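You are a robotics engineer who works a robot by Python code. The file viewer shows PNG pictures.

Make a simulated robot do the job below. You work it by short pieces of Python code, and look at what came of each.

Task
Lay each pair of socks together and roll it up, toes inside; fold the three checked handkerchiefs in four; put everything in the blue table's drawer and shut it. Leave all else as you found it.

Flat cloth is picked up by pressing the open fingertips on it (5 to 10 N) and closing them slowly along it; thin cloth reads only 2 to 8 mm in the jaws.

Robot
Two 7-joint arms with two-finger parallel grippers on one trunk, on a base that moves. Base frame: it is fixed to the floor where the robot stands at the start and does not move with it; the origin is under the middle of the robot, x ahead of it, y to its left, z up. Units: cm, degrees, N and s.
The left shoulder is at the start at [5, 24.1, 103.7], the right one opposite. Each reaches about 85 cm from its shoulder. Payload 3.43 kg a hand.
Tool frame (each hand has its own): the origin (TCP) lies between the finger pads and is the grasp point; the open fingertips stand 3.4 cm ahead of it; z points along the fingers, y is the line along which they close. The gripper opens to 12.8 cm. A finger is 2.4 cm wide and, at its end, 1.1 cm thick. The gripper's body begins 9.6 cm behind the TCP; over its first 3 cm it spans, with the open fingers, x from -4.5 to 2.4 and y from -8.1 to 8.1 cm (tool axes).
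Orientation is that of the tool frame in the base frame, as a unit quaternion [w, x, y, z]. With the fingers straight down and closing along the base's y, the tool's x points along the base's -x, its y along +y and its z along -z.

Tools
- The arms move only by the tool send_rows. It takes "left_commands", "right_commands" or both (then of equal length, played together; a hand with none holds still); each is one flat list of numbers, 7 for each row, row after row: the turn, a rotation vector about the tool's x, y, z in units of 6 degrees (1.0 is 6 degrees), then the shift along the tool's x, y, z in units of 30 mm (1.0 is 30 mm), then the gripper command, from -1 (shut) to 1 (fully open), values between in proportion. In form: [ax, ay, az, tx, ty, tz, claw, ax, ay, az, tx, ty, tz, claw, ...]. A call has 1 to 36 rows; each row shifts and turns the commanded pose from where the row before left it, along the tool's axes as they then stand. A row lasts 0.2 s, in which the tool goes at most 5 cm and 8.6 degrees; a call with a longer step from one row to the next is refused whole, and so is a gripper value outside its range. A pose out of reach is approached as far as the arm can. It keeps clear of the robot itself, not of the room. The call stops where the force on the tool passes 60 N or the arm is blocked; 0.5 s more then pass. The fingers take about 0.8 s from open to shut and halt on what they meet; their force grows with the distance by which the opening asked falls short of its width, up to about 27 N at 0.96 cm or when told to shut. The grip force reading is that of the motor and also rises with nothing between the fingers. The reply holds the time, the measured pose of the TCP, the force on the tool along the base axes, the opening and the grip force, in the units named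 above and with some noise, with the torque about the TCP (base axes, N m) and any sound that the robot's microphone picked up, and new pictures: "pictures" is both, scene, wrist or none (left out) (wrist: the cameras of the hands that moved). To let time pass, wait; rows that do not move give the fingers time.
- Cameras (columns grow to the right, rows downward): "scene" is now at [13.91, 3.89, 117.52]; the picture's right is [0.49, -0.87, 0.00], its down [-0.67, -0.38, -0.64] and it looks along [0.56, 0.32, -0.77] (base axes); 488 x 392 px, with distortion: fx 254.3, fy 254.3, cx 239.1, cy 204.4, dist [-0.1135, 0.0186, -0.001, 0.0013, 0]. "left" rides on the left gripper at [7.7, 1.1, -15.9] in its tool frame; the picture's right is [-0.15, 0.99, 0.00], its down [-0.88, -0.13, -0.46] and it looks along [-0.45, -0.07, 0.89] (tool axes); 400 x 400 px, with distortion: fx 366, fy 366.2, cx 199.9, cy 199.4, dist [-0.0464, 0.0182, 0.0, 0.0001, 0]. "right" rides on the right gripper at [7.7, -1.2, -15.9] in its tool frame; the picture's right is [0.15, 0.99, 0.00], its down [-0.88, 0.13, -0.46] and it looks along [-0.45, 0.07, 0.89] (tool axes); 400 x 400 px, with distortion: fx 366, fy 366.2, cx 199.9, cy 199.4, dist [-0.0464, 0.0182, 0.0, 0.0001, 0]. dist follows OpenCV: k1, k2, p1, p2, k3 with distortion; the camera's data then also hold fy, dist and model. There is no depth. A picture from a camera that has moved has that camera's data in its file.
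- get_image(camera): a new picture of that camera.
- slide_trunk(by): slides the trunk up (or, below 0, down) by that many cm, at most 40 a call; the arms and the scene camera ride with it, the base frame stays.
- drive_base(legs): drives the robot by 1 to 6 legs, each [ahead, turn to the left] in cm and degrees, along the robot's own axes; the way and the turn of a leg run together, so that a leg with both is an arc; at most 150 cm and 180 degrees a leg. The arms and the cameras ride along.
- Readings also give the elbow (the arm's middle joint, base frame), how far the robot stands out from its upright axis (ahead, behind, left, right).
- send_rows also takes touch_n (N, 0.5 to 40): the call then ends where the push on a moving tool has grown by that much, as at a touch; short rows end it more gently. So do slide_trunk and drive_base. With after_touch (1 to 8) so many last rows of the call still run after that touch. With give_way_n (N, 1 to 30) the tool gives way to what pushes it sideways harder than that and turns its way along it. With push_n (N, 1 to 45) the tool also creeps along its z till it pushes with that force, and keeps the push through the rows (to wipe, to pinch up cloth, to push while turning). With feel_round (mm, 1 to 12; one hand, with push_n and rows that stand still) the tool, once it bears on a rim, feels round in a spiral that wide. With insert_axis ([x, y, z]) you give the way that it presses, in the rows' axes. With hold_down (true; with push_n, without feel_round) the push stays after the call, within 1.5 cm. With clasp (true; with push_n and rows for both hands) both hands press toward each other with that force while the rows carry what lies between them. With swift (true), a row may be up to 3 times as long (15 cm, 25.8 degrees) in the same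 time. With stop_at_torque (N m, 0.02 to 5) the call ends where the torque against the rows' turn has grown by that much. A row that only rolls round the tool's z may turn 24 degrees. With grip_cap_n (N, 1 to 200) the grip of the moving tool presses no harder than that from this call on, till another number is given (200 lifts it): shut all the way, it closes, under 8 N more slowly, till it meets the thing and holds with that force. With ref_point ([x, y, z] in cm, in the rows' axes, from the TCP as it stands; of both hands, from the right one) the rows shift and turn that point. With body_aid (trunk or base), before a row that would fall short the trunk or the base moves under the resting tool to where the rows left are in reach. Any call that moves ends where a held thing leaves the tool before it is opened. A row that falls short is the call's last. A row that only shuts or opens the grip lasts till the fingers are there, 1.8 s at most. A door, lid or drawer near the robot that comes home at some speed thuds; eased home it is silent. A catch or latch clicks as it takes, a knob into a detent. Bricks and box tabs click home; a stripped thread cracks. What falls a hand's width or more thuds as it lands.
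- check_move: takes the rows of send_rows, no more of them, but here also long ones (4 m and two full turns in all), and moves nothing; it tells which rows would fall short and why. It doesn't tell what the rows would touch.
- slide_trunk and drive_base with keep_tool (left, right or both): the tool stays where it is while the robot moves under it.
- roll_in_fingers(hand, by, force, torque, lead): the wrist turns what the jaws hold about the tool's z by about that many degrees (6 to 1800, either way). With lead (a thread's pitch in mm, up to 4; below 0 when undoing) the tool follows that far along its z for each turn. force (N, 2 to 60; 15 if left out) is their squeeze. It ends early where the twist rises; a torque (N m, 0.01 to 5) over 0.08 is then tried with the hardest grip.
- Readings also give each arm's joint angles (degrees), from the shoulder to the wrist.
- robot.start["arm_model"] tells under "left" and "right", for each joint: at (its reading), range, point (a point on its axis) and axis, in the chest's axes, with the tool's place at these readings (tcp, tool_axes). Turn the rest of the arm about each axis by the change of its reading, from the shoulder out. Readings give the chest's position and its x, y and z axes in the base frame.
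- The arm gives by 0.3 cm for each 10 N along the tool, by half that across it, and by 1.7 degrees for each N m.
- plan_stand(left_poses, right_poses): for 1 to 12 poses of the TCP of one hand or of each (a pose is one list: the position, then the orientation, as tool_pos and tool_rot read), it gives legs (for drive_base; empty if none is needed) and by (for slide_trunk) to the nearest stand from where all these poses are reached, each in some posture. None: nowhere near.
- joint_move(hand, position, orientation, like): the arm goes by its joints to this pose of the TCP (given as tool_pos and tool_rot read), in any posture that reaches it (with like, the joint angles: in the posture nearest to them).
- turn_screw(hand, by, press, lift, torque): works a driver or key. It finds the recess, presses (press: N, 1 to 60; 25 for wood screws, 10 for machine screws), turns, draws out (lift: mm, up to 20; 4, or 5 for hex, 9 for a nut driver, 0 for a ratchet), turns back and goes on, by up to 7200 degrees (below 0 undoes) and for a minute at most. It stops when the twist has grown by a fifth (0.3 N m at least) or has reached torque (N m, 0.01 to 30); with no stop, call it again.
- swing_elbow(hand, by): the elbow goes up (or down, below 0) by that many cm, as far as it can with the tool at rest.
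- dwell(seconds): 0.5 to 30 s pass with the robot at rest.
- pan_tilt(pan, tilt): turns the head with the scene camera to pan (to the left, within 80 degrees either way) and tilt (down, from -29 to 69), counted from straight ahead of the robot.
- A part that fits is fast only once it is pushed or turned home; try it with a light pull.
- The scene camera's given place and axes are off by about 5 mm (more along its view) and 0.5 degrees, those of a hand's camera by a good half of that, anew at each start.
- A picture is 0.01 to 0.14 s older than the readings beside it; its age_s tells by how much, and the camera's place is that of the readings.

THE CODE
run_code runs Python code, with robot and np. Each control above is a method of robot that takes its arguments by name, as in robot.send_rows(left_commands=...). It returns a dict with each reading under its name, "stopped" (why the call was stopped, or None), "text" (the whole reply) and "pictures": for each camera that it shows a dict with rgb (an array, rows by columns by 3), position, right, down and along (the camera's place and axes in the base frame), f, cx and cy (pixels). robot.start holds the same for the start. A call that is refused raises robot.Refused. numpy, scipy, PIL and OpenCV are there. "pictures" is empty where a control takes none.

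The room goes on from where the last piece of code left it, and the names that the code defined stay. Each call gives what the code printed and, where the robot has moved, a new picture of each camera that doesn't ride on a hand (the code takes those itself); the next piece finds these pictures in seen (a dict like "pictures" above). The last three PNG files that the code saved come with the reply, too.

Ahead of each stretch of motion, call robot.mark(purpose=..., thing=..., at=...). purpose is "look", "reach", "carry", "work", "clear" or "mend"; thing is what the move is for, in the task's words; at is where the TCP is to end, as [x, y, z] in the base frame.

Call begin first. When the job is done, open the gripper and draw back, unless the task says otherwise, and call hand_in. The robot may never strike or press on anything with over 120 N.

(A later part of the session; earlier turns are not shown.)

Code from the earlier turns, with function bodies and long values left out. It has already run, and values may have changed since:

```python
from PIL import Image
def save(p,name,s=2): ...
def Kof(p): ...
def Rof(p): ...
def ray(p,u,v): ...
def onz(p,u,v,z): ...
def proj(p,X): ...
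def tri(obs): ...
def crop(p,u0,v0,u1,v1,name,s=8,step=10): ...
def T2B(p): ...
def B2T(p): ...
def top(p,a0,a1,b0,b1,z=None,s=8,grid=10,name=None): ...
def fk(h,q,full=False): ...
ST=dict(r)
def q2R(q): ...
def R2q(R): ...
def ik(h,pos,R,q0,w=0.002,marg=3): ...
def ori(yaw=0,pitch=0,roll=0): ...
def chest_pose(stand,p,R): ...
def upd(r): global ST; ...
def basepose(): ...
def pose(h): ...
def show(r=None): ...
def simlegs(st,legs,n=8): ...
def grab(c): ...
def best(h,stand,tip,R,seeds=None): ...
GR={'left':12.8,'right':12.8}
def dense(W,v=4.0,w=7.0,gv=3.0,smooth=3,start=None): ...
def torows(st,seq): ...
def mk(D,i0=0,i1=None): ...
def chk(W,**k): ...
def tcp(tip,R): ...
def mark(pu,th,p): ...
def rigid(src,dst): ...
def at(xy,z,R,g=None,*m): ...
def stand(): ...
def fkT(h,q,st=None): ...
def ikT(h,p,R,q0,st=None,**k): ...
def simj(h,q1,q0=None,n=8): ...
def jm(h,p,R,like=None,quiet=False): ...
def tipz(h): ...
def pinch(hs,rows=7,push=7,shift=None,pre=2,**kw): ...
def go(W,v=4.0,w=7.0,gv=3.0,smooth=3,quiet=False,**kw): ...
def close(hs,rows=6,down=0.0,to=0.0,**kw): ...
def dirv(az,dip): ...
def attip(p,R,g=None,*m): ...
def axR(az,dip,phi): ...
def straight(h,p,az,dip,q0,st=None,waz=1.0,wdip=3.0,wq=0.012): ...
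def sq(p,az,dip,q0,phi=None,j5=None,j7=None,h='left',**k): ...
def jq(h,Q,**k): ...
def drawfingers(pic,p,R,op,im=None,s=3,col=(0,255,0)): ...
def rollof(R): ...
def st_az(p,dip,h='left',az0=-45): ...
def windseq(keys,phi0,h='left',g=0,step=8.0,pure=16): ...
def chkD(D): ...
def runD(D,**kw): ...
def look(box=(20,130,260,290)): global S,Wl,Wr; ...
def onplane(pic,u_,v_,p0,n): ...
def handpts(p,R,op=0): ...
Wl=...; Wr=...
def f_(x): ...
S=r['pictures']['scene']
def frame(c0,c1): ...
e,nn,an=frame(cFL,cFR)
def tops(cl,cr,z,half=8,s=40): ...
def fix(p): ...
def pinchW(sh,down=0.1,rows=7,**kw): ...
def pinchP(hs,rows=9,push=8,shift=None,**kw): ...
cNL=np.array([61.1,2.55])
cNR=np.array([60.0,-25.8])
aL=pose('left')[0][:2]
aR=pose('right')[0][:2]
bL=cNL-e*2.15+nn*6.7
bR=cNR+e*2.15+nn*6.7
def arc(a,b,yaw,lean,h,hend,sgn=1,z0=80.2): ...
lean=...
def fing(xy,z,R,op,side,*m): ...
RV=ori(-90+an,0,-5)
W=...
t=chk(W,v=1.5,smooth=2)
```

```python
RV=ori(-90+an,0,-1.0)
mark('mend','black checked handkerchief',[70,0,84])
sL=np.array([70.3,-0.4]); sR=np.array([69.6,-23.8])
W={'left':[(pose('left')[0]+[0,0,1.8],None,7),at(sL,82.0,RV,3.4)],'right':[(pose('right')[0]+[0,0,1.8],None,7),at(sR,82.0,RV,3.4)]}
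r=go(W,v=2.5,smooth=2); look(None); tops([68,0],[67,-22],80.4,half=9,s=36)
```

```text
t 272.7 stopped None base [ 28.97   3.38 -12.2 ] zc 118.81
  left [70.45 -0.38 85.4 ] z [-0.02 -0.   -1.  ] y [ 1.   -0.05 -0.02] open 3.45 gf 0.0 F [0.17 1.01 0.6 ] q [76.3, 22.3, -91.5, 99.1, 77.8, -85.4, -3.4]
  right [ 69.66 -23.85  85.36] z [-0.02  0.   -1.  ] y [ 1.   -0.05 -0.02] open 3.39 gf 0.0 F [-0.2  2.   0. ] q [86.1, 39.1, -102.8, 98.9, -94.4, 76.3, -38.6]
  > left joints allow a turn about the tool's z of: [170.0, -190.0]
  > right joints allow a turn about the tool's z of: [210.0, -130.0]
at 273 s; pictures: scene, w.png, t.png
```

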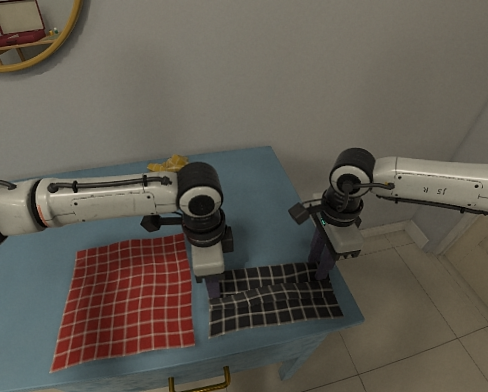

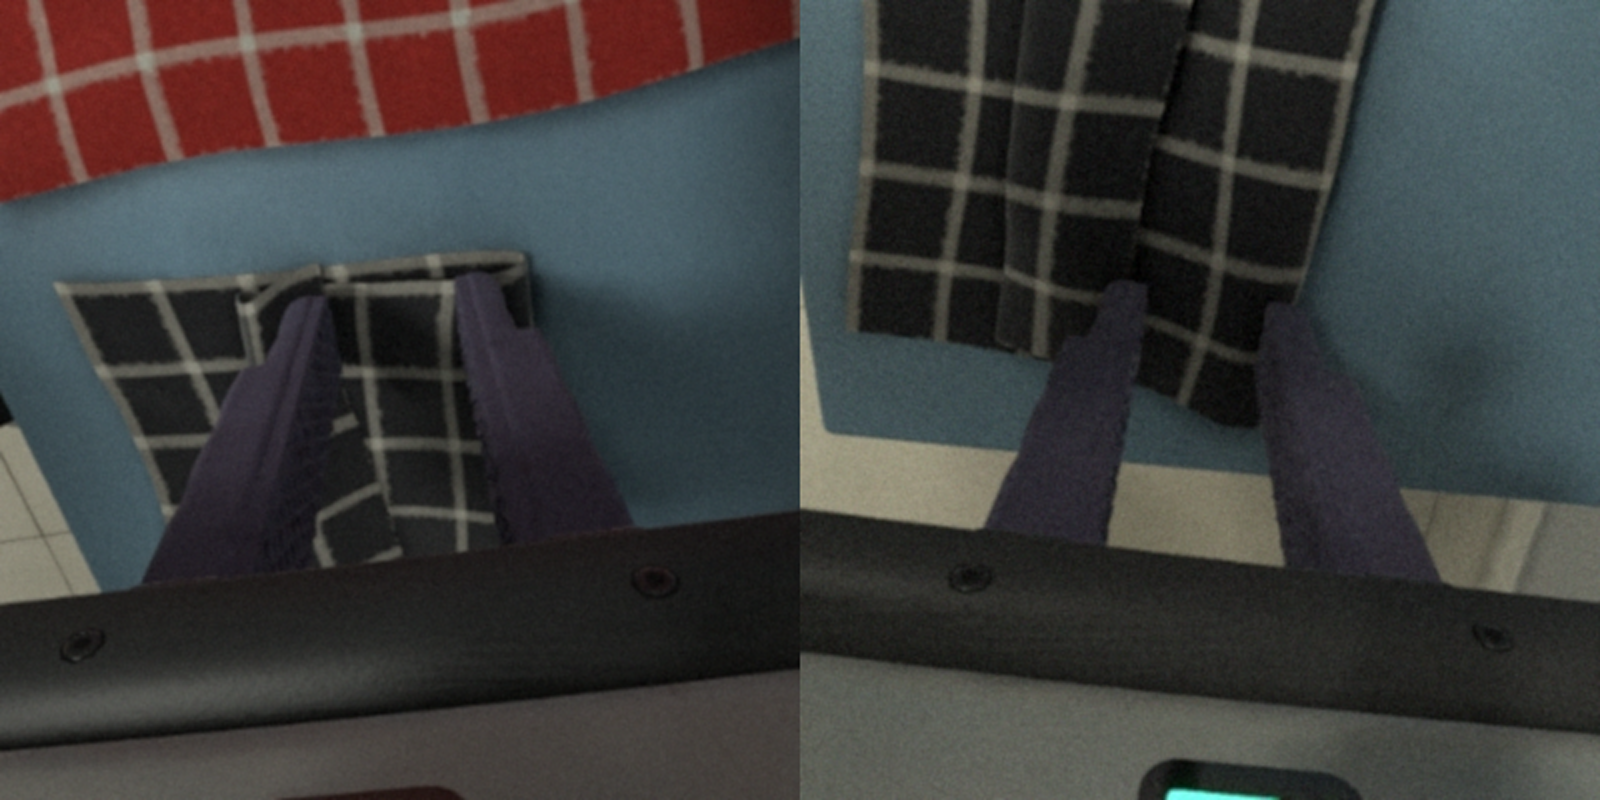

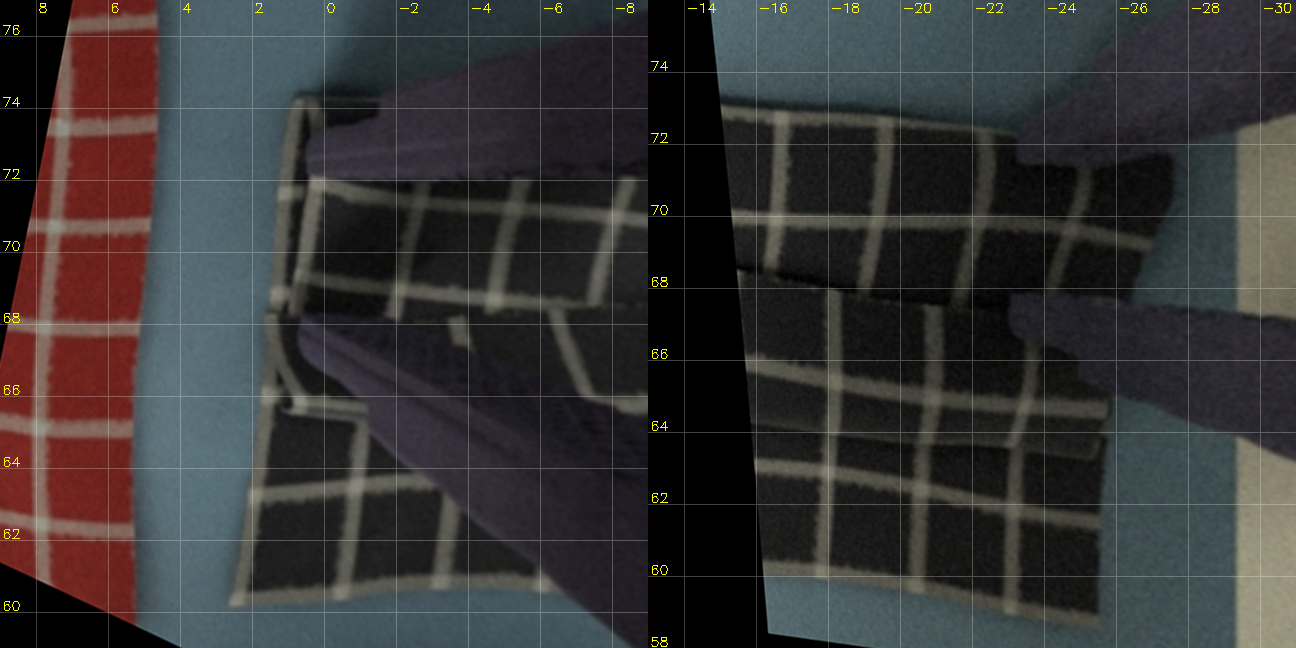

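```python
sL=np.array([69.6,-0.6]); sR=np.array([68.7,-23.6]); RV=ori(-90+an,0,-1.5)
go({'left':[at(sL,81.2,RV,3.1,2),at(sL,80.3,RV,3.1,3)],'right':[at(sR,81.2,RV,3.1,2),at(sR,80.3,RV,3.1,3)]},smooth=1)
def spread(hs,to,dirs,rows=6,push=6,pre=2,dlean=0,**kw):
    cmd={}
    for h in hs:
        R=pose(h)[1]; o0=ST[h+'_opening']; g0=GR[h]/6.4-1; g1=to/6.4-1; s=R.T@np.r_[dirs[h]*(to-o0)/2,0]/3/rows; c=[0,0,0,0,0,0,g0]*pre
        for i in range(rows): c+=[dlean/6/rows,0,0,*s,g0+(g1-g0)*(i+1)/rows]
        cmd[h+'_commands']=[float(x) for x in c]; GR[h]=to
    r=upd(robot.send_rows(**cmd,push_n=push,**kw)); show(r)
    for h in hs: print(h,'torque',B2T(ST[h+'_torque']))
    return r
r=spread(['left','right'],6.2,{'left':-nn,'right':-nn}); look(None); tops([67,0],[66,-22],80.4,half=9,s=36)
```

```text
t 274.0 stopped None base [ 28.97   3.38 -12.2 ] zc 118.81
  left [69.61 -0.6  83.72] z [-0.02  0.01 -1.  ] y [ 1.   -0.05 -0.02] open 3.13 gf 0.0 F [0.97 1.13 0.2 ] q [74.7, 21.4, -92.8, 99.2, 75.8, -84.5, -2.0]
  right [ 68.86 -23.59  83.64] z [-0.02 -0.   -1.  ] y [ 1.   -0.05 -0.02] open 3.1 gf 0.0 F [1.45 1.26 0.8 ] q [84.4, 39.3, -103.7, 99.8, -96.5, 74.7, -37.2]
  > left joints allow a turn about the tool's z of: [170.0, -190.0]
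  > right joints allow a turn about the tool's z of: [210.0, -130.0]
t 276.1 stopped None base [ 28.97   3.38 -12.2 ] zc 118.81
  left [68.23 -0.56 83.63] z [-0.01 -0.   -1.  ] y [ 1.   -0.05 -0.01] open 6.23 gf 0.4 F [2.05 1.14 4.7 ] q [74.1, 21.8, -93.1, 102.2, 74.4, -84.4, 0.8]
  right [ 67.42 -23.46  83.61] z [-0.01  0.   -1.  ] y [ 1.   -0.05 -0.01] open 6.18 gf 0.3 F [3.88 1.73 5.2 ] q [84.2, 41.1, -104.0, 103.8, -98.1, 74.3, -35.1]
  > left joints allow a turn about the tool's z of: [170.0, -190.0]
  > right joints allow a turn about the tool's z of: [210.0, -130.0]
left torque [-0.2  -0.16  0.03]
right torque [-0.32  0.23  0.05]
at 276 s; pictures: scene, w.png, t.png
```

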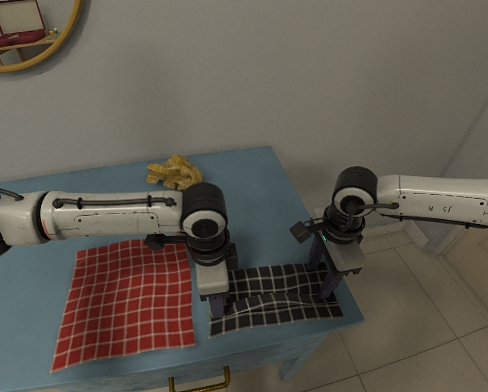

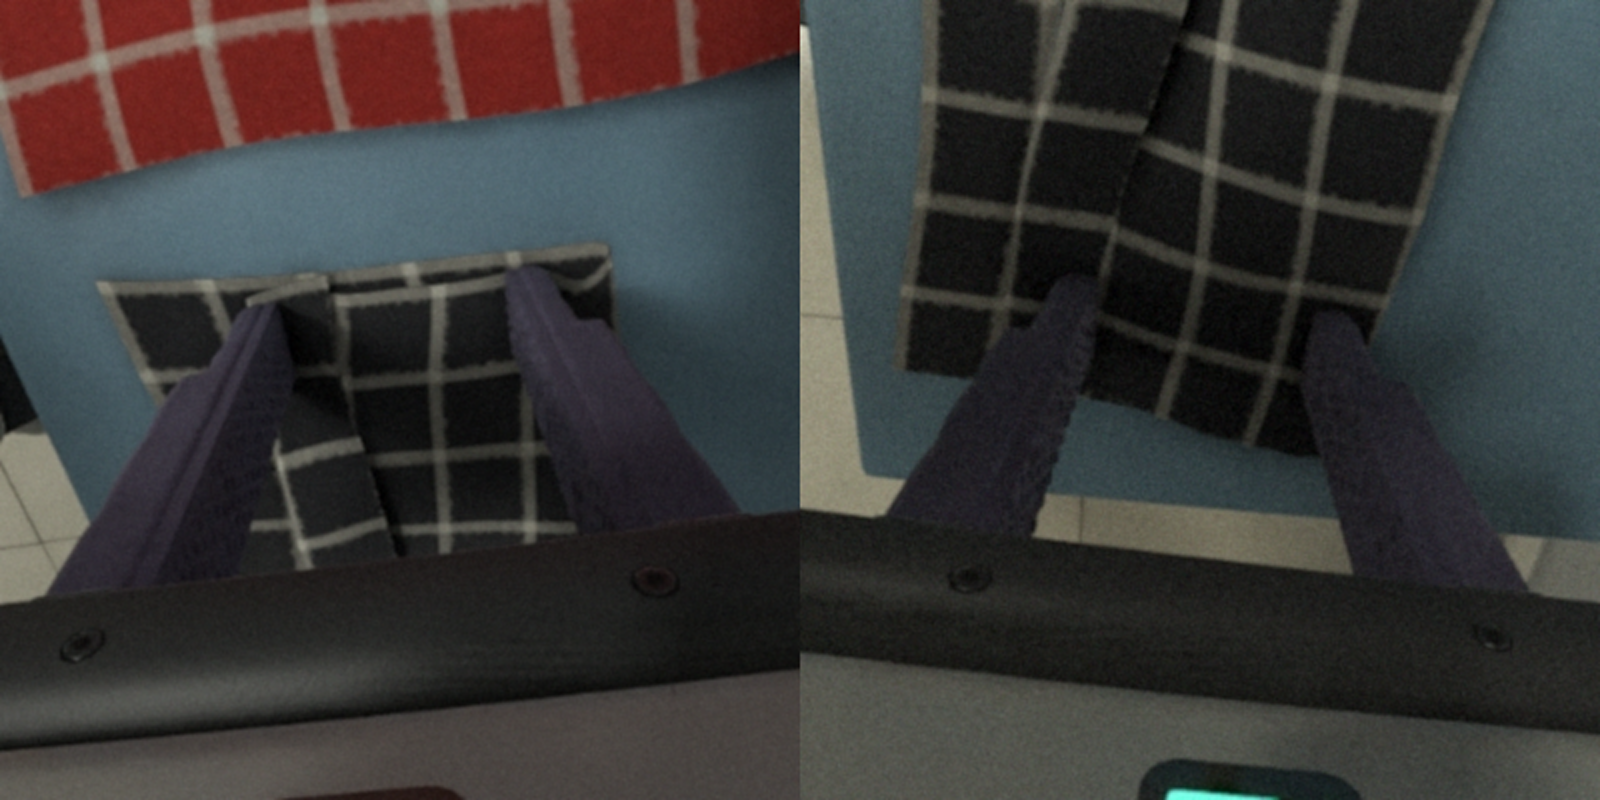

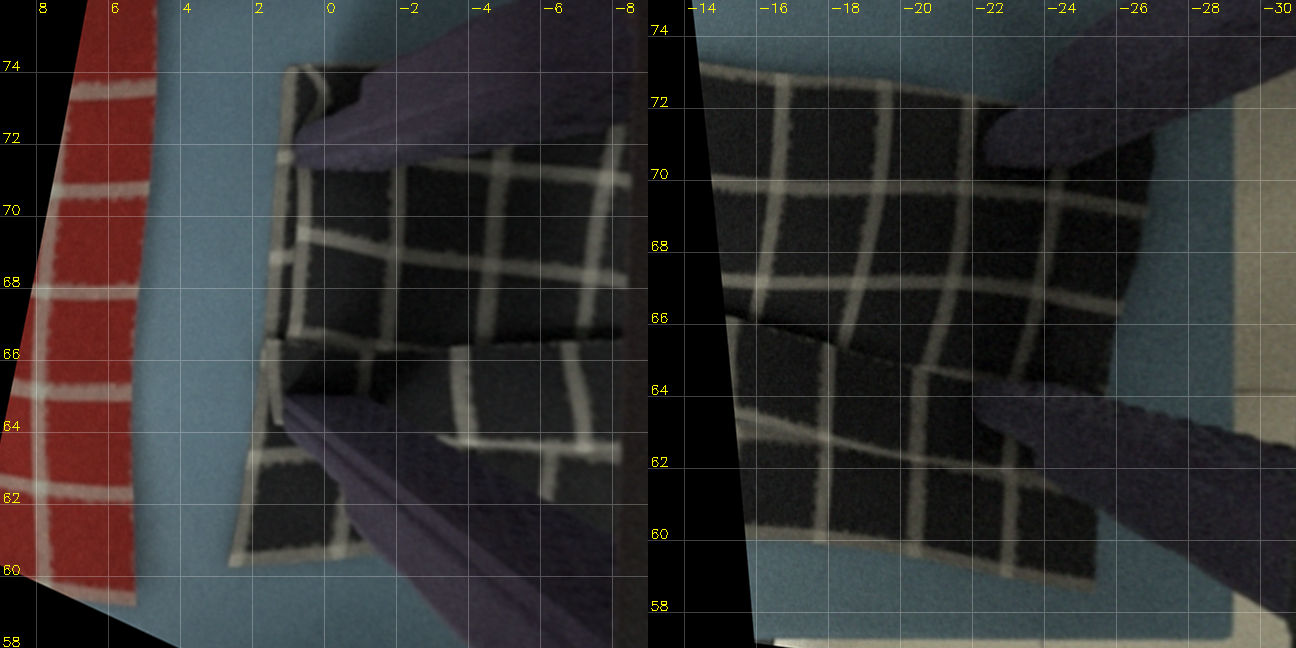

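```python
r=spread(['left','right'],12.0,{'left':-nn,'right':-nn},rows=9,pre=0,dlean=0.6); look((170,200,400,390)); tops([65,0],[64,-22],80.4,half=9,s=36)
```

```text
t 278.4 stopped None base [ 28.97   3.38 -12.2 ] zc 118.81
  left [65.3  -0.42 83.69] z [-0.02 -0.   -1.  ] y [ 1.   -0.05 -0.02] open 12.01 gf 0.5 F [1.74 0.08 5.5 ] q [73.2, 21.9, -93.4, 107.5, 73.2, -85.3, 6.1]
  right [ 64.57 -23.36  83.64] z [-0.01 -0.   -1.  ] y [ 1.   -0.05 -0.01] open 11.98 gf 0.8 F [1.72 3.09 4.9 ] q [84.0, 44.4, -104.7, 110.5, -100.3, 74.4, -31.2]
  > left joints allow a turn about the tool's z of: [180.0, -180.0]
  > right joints allow a turn about the tool's z of: [200.0, -140.0]
left torque [-0.01 -0.44  0.12]
right torque [-0.56 -0.26  0.13]
at 279 s; pictures: scene, w.png, c.png, t.png
```

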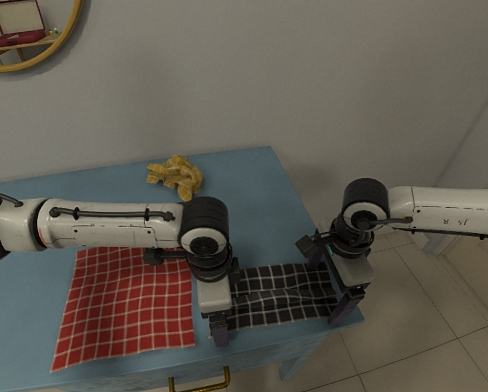

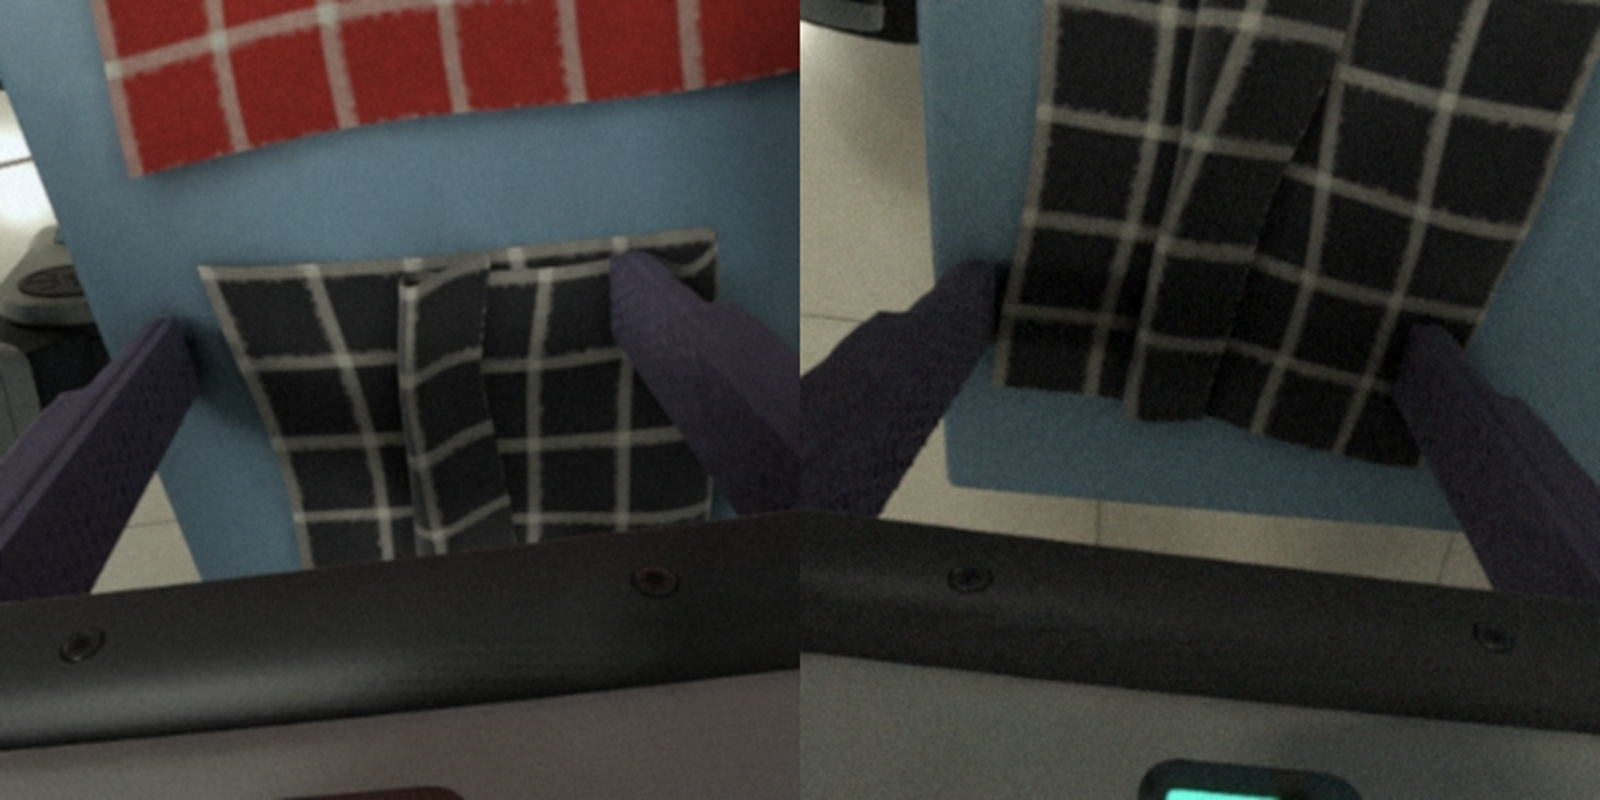

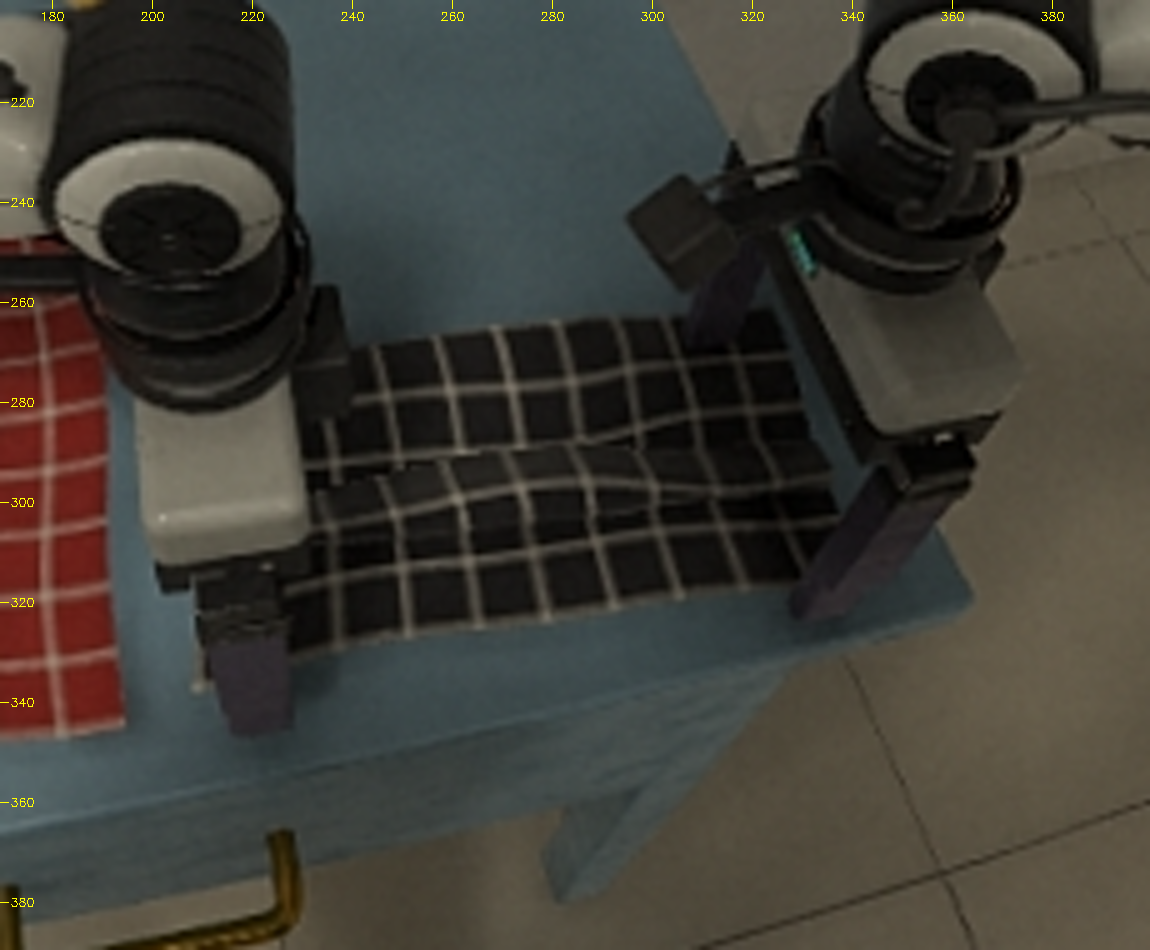

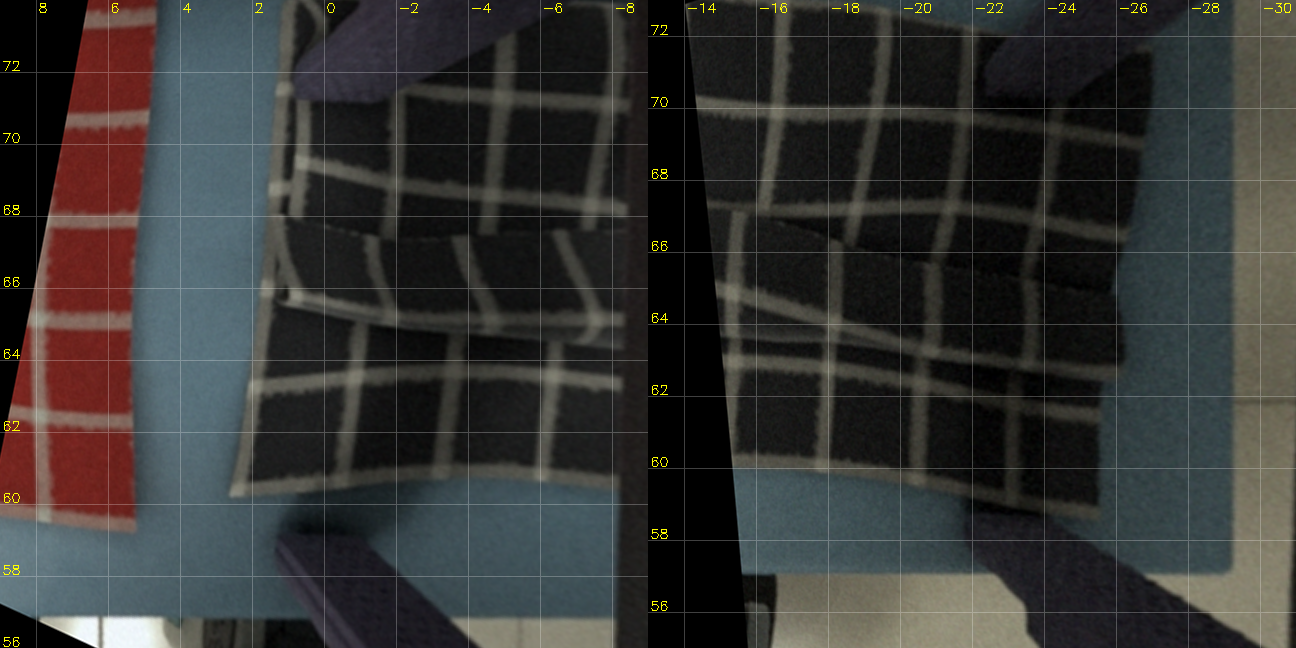

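```python
def ftip(h,side):
    p,R=pose(h); return p+R[:,2]*3.4+R[:,1]*side*(ST[h+'_opening']/2+0.4)
fL=ftip('left',1); fR=ftip('right',1); print(fL,fR)
RV=ori(-90+an,0,-7)
dL=np.array([58.0,fL[1]+0.3]); dR=np.array([57.9,fR[1]+0.3])
W={'left':[fing(fL[:2]+(dL-fL[:2])*0.3,fL[2],RV,9,1,4),fing(dL,fL[2],RV,8,1)],'right':[fing(fR[:2]+(dR-fR[:2])*0.3,fR[2],RV,9,1,4),fing(dR,fR[2],RV,8,1)]}
t=chk(W,v=1,smooth=2)
if 'short' not in t:
    mark('mend','black checked handkerchief',W['left'][-1][0])
    r=go(W,v=1,smooth=2,push_n=6); print(ftip('left',1),ftip('right',1)); look((170,220,420,392))
```

```text
[71.63 -0.72 80.18] [ 70.91 -23.68  80.17]
15 rows: every row is in reach
t 282.1 stopped None base [ 28.97   3.38 -12.2 ] zc 118.82
  left [54.04 -0.16 84.23] z [-0.13  0.01 -0.99] y [ 0.99 -0.05 -0.13] open 8.09 gf 0.1 F [1.5  0.28 2.8 ] q [69.0, 18.4, -94.1, 120.1, 74.6, -88.5, 21.3]
  right [ 53.92 -23.16  84.17] z [-0.13  0.   -0.99] y [ 0.99 -0.05 -0.13] open 8.0 gf 0.2 F [4.32 1.77 2.3 ] q [82.6, 53.3, -106.3, 127.8, -100.6, 78.5, -23.4]
  > left joints allow a turn about the tool's z of: [190.0, -160.0]
  > right joints allow a turn about the tool's z of: [200.0, -150.0]
[58.   -0.34 80.27] [ 57.84 -23.37  80.23]
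at 283 s; pictures: scene, w.png, c.png
```

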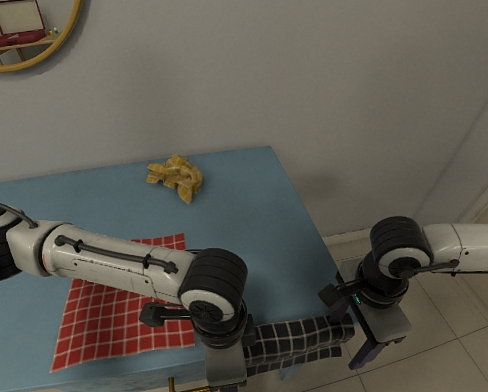

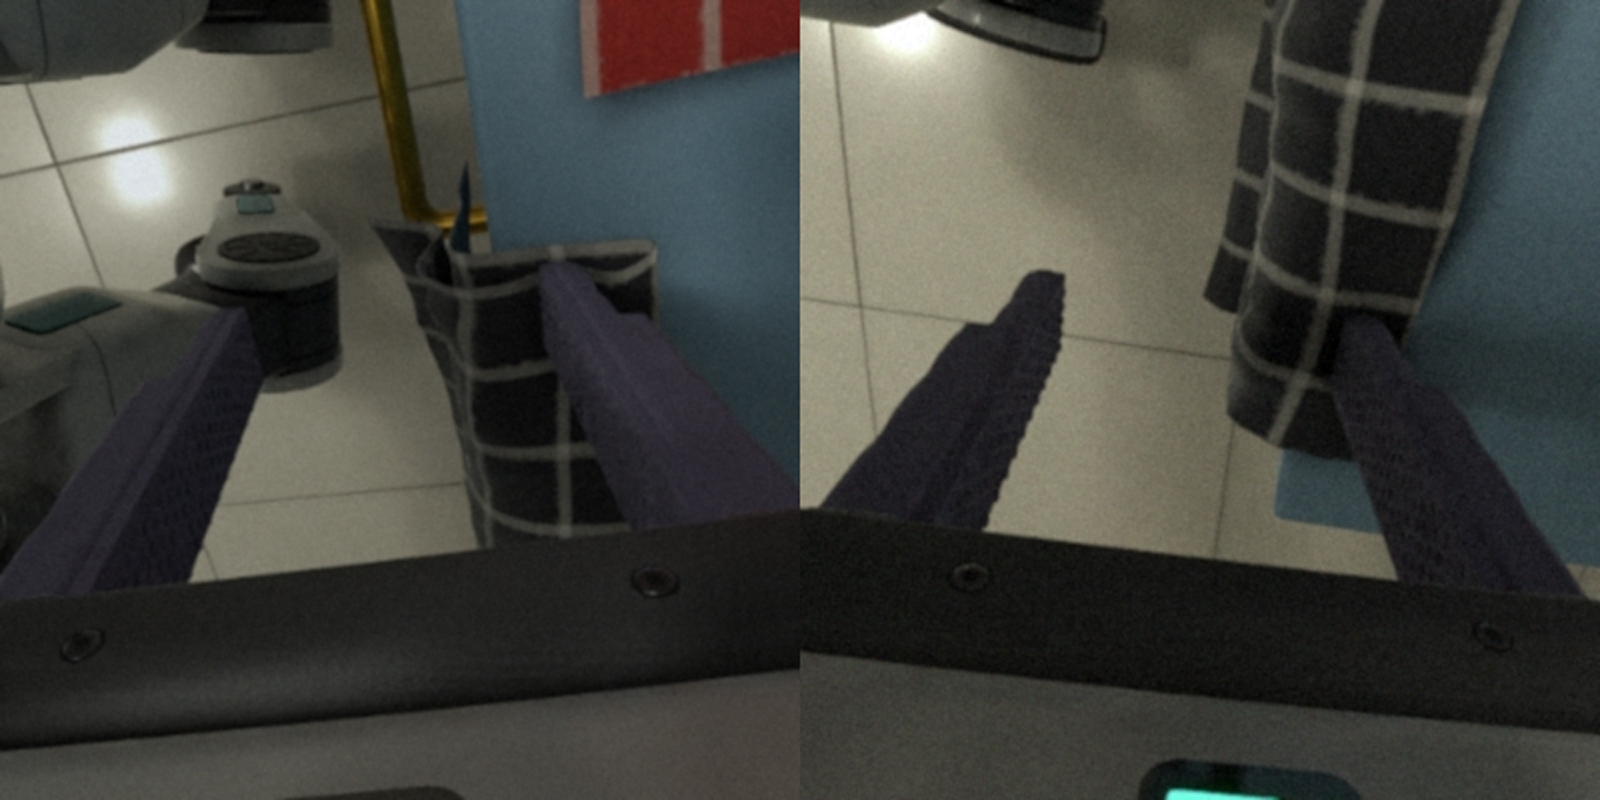

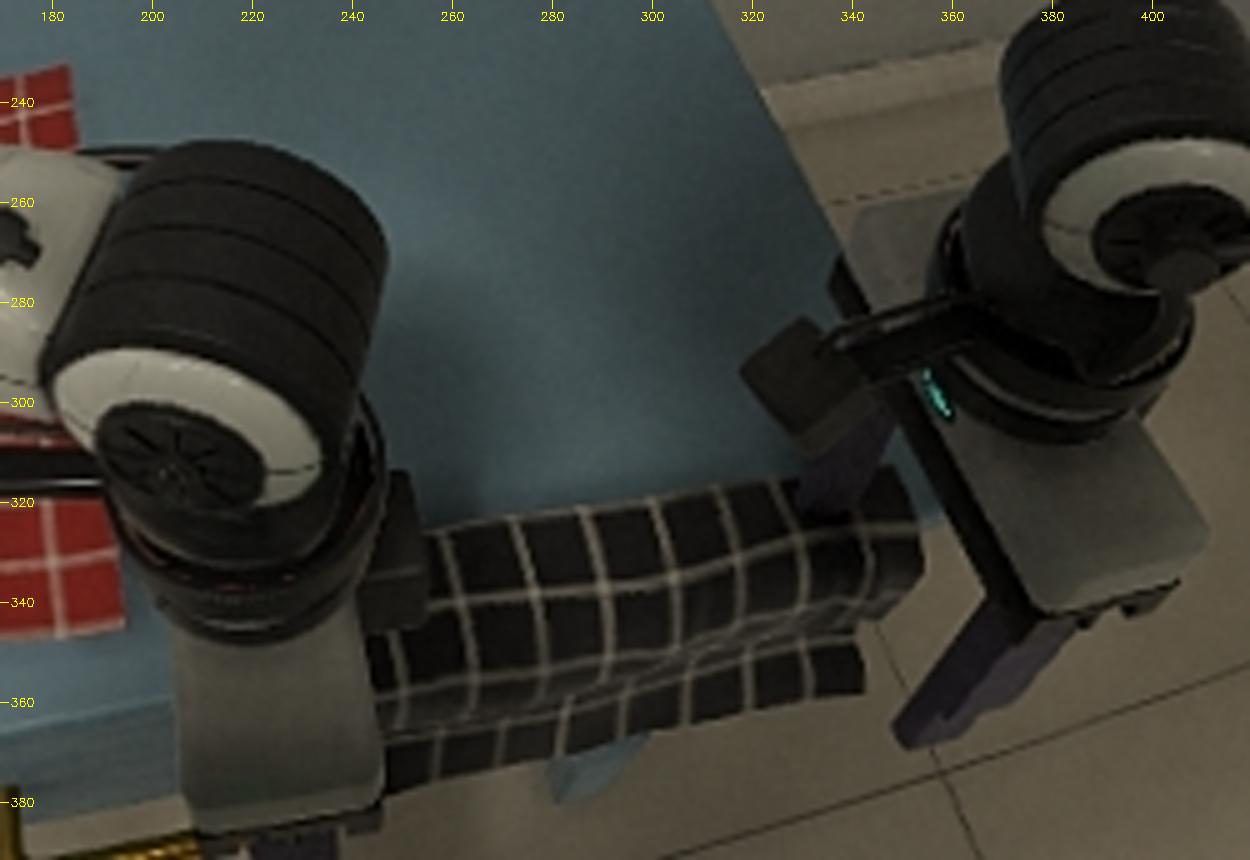

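```python
fL=ftip('left',1); fR=ftip('right',1)
dL=np.array([74.3,-0.6]); dR=np.array([74.7,-23.7])
W={'left':[(None,None,None,3),fing(dL,fL[2]-0.08,RV,8,1)],'right':[None,fing(dR,fR[2]-0.08,RV,8,1)]}
mark('mend','black checked handkerchief',W['left'][-1][0])
r=go(W,v=1.1,smooth=2,push_n=6); print(ftip('left',1),ftip('right',1)); look((170,200,400,390)); tops([69,0],[69,-22],80.3,half=9,s=36)
```

```text
t 287.7 stopped None base [ 28.97   3.38 -12.2 ] zc 118.81
  left [70.13 -0.45 84.13] z [-0.12  0.01 -0.99] y [ 0.99 -0.05 -0.12] open 8.03 gf 0.1 F [-2.58  1.1   8.5 ] q [72.8, 21.2, -88.7, 93.7, 80.3, -87.1, -8.2]
  right [ 70.57 -23.52  84.12] z [-0.12  0.01 -0.99] y [ 0.99 -0.05 -0.12] open 7.92 gf 0.0 F [-3.63  1.71  9.  ] q [82.4, 34.4, -99.7, 89.1, -91.0, 80.8, -44.3]
  > left joints allow a turn about the tool's z of: [160.0, -180.0]
  > right joints allow a turn about the tool's z of: [210.0, -120.0]
[74.11 -0.64 80.24] [ 74.49 -23.7   80.22]
at 288 s; pictures: scene, w.png, c.png, t.png
```

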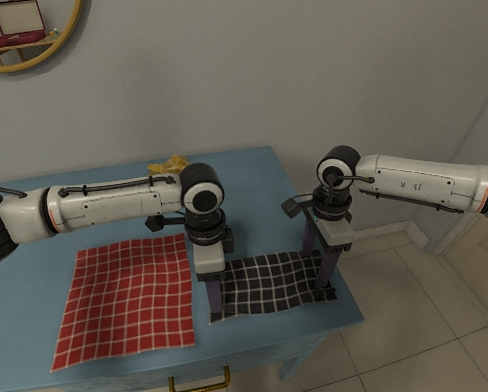

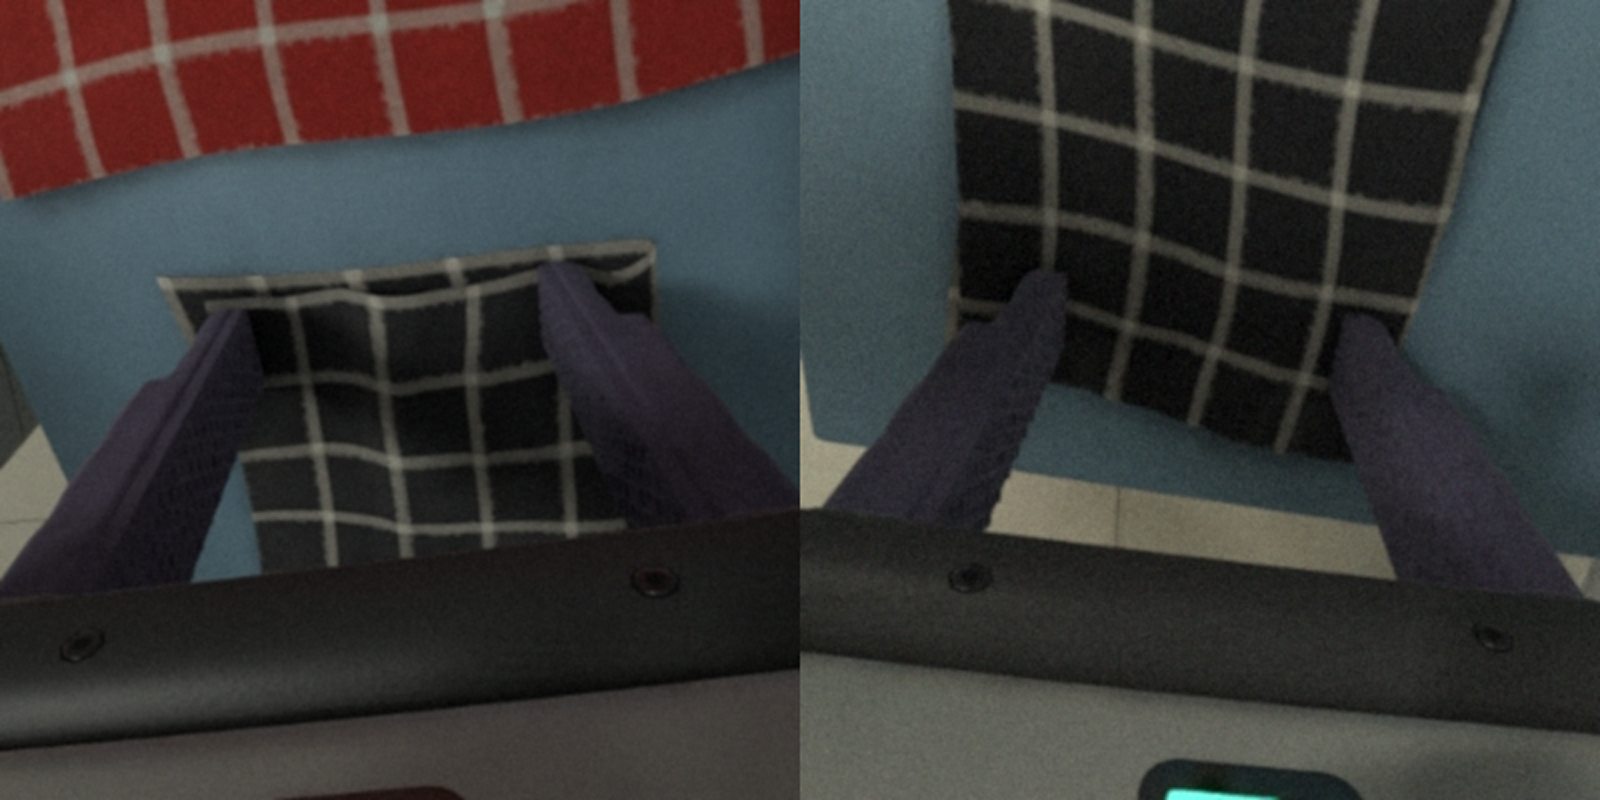

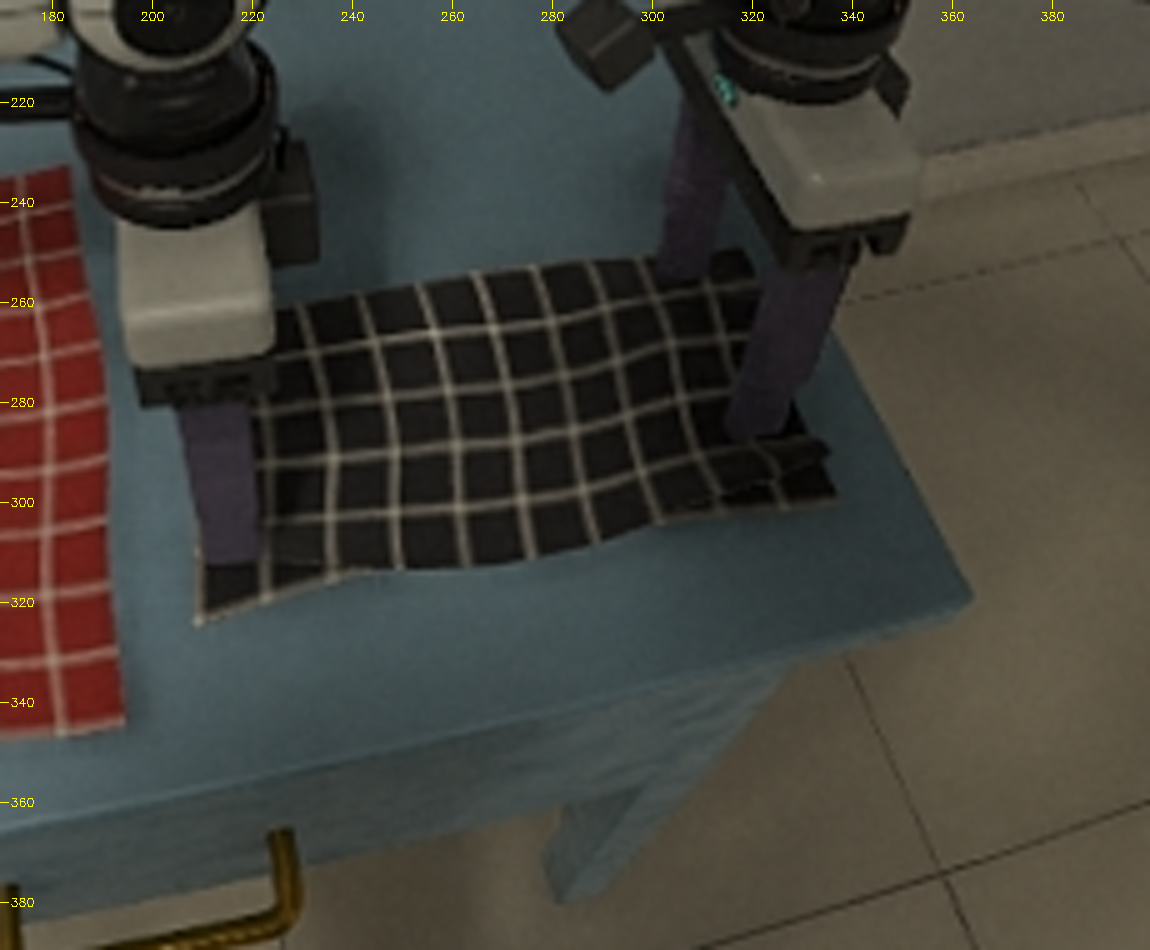

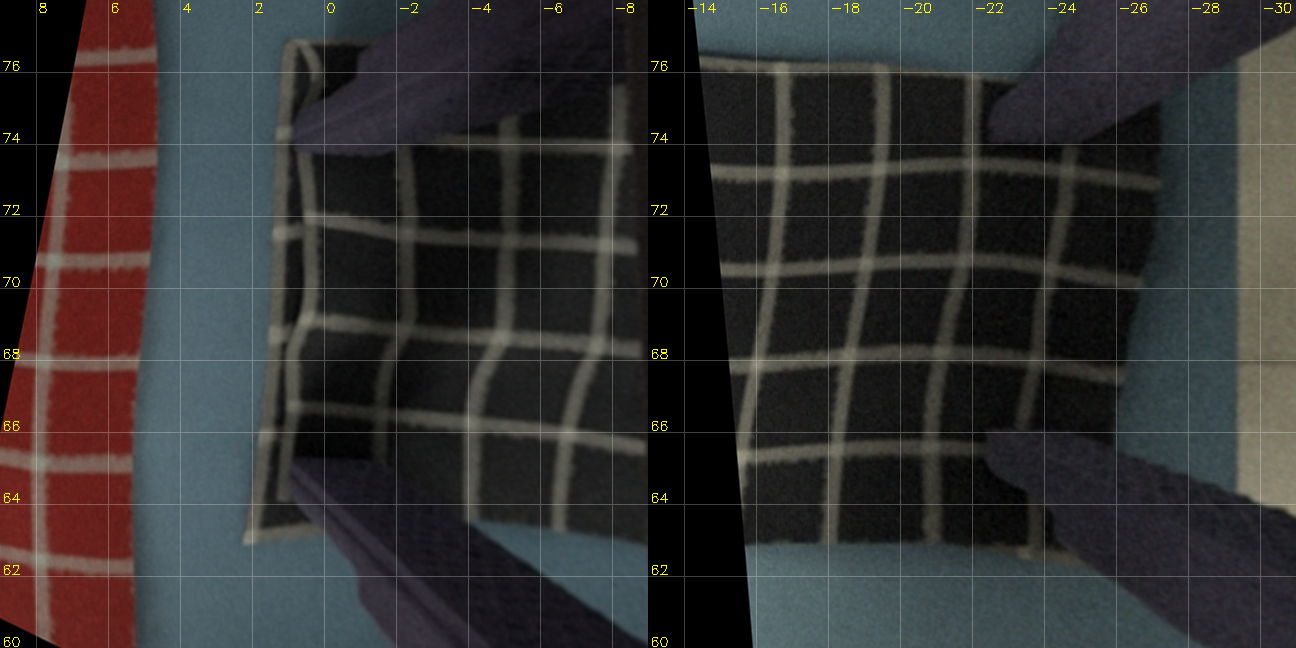

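```python
mL=np.array([65.4,-11.9]); mR=np.array([74.3,-13.0])
RLn=ori(-5,11); RRf=ori(-185,11)
pl=pose('left')[0]; pr=pose('right')[0]
W={'left':[(pl+[0,0,3.5],None,7),(np.array([63,-3,90]),ori(-45,8),4.8),at(mL+[-0.5,0],84,RLn,4.8)],
   'right':[(pr+[0,0,3.5],None,7),(np.array([78,-23,90]),ori(-140,8),4.8),at(mR+[0.5,0],84,RRf,4.8)]}
t=chk(W)
W2={'left':W['left']+[at(mL,80.2,RLn),at(mL,95,RLn),at(mL+[0,-8],92,RLn),at(mL+[0,4],81.5,ori(-5,11,-18))],
    'right':W['right']+[at(mR,80.2,RRf),at(mR,95,RRf),at(mR+[0,-8],92,RRf),at(mR+[0,4],81.5,ori(-185,11,18))]}
t2=chk(W2); print(ori(-5,11,-18)[:,2],ori(-185,11,18)[:,2])
if 'short' not in t and 'short' not in t2:
    mark('reach','black checked handkerchief',at(mL,80.2,RLn)[0])
    r=go(W); look(None)
    Image.fromarray(np.hstack([top(Wl,58,82,-24,0,z=80.3,s=26,grid=2),top(Wr,58,82,-24,0,z=80.3,s=26,grid=2)])).save('t.png')
    top(fix(S),56,84,-30,6,z=80.3,s=26,grid=2,name='s.png')
```

```text
17 rows: every row is in reach
28 rows: every row is in reach
[ 0.15 -0.32 -0.93] [-0.21 -0.29 -0.93]
t 291.5 stopped None base [ 28.97   3.38 -12.2 ] zc 118.7
  left [ 65.41 -11.86  87.13] z [ 0.18 -0.01 -0.98] y [0.09 1.   0.01] open 4.84 gf 0.1 F [-0.98  2.2   0.7 ] q [69.5, 0.2, -85.4, 94.6, 59.4, -97.7, 98.3]
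  right [ 74.59 -13.04  86.95] z [-0.2   0.02 -0.98] y [-0.1 -1.   0. ] open 4.9 gf 0.0 F [ 1.54 -0.16 -0.5 ] q [83.6, 14.1, -96.3, 71.1, -84.3, 88.0, 50.1]
  > left joints allow a turn about the tool's z of: [280.0, -90.0]
  > right joints allow a turn about the tool's z of: [120.0, -220.0]
at 291 s; pictures: scene, w.png, t.png, s.png
```

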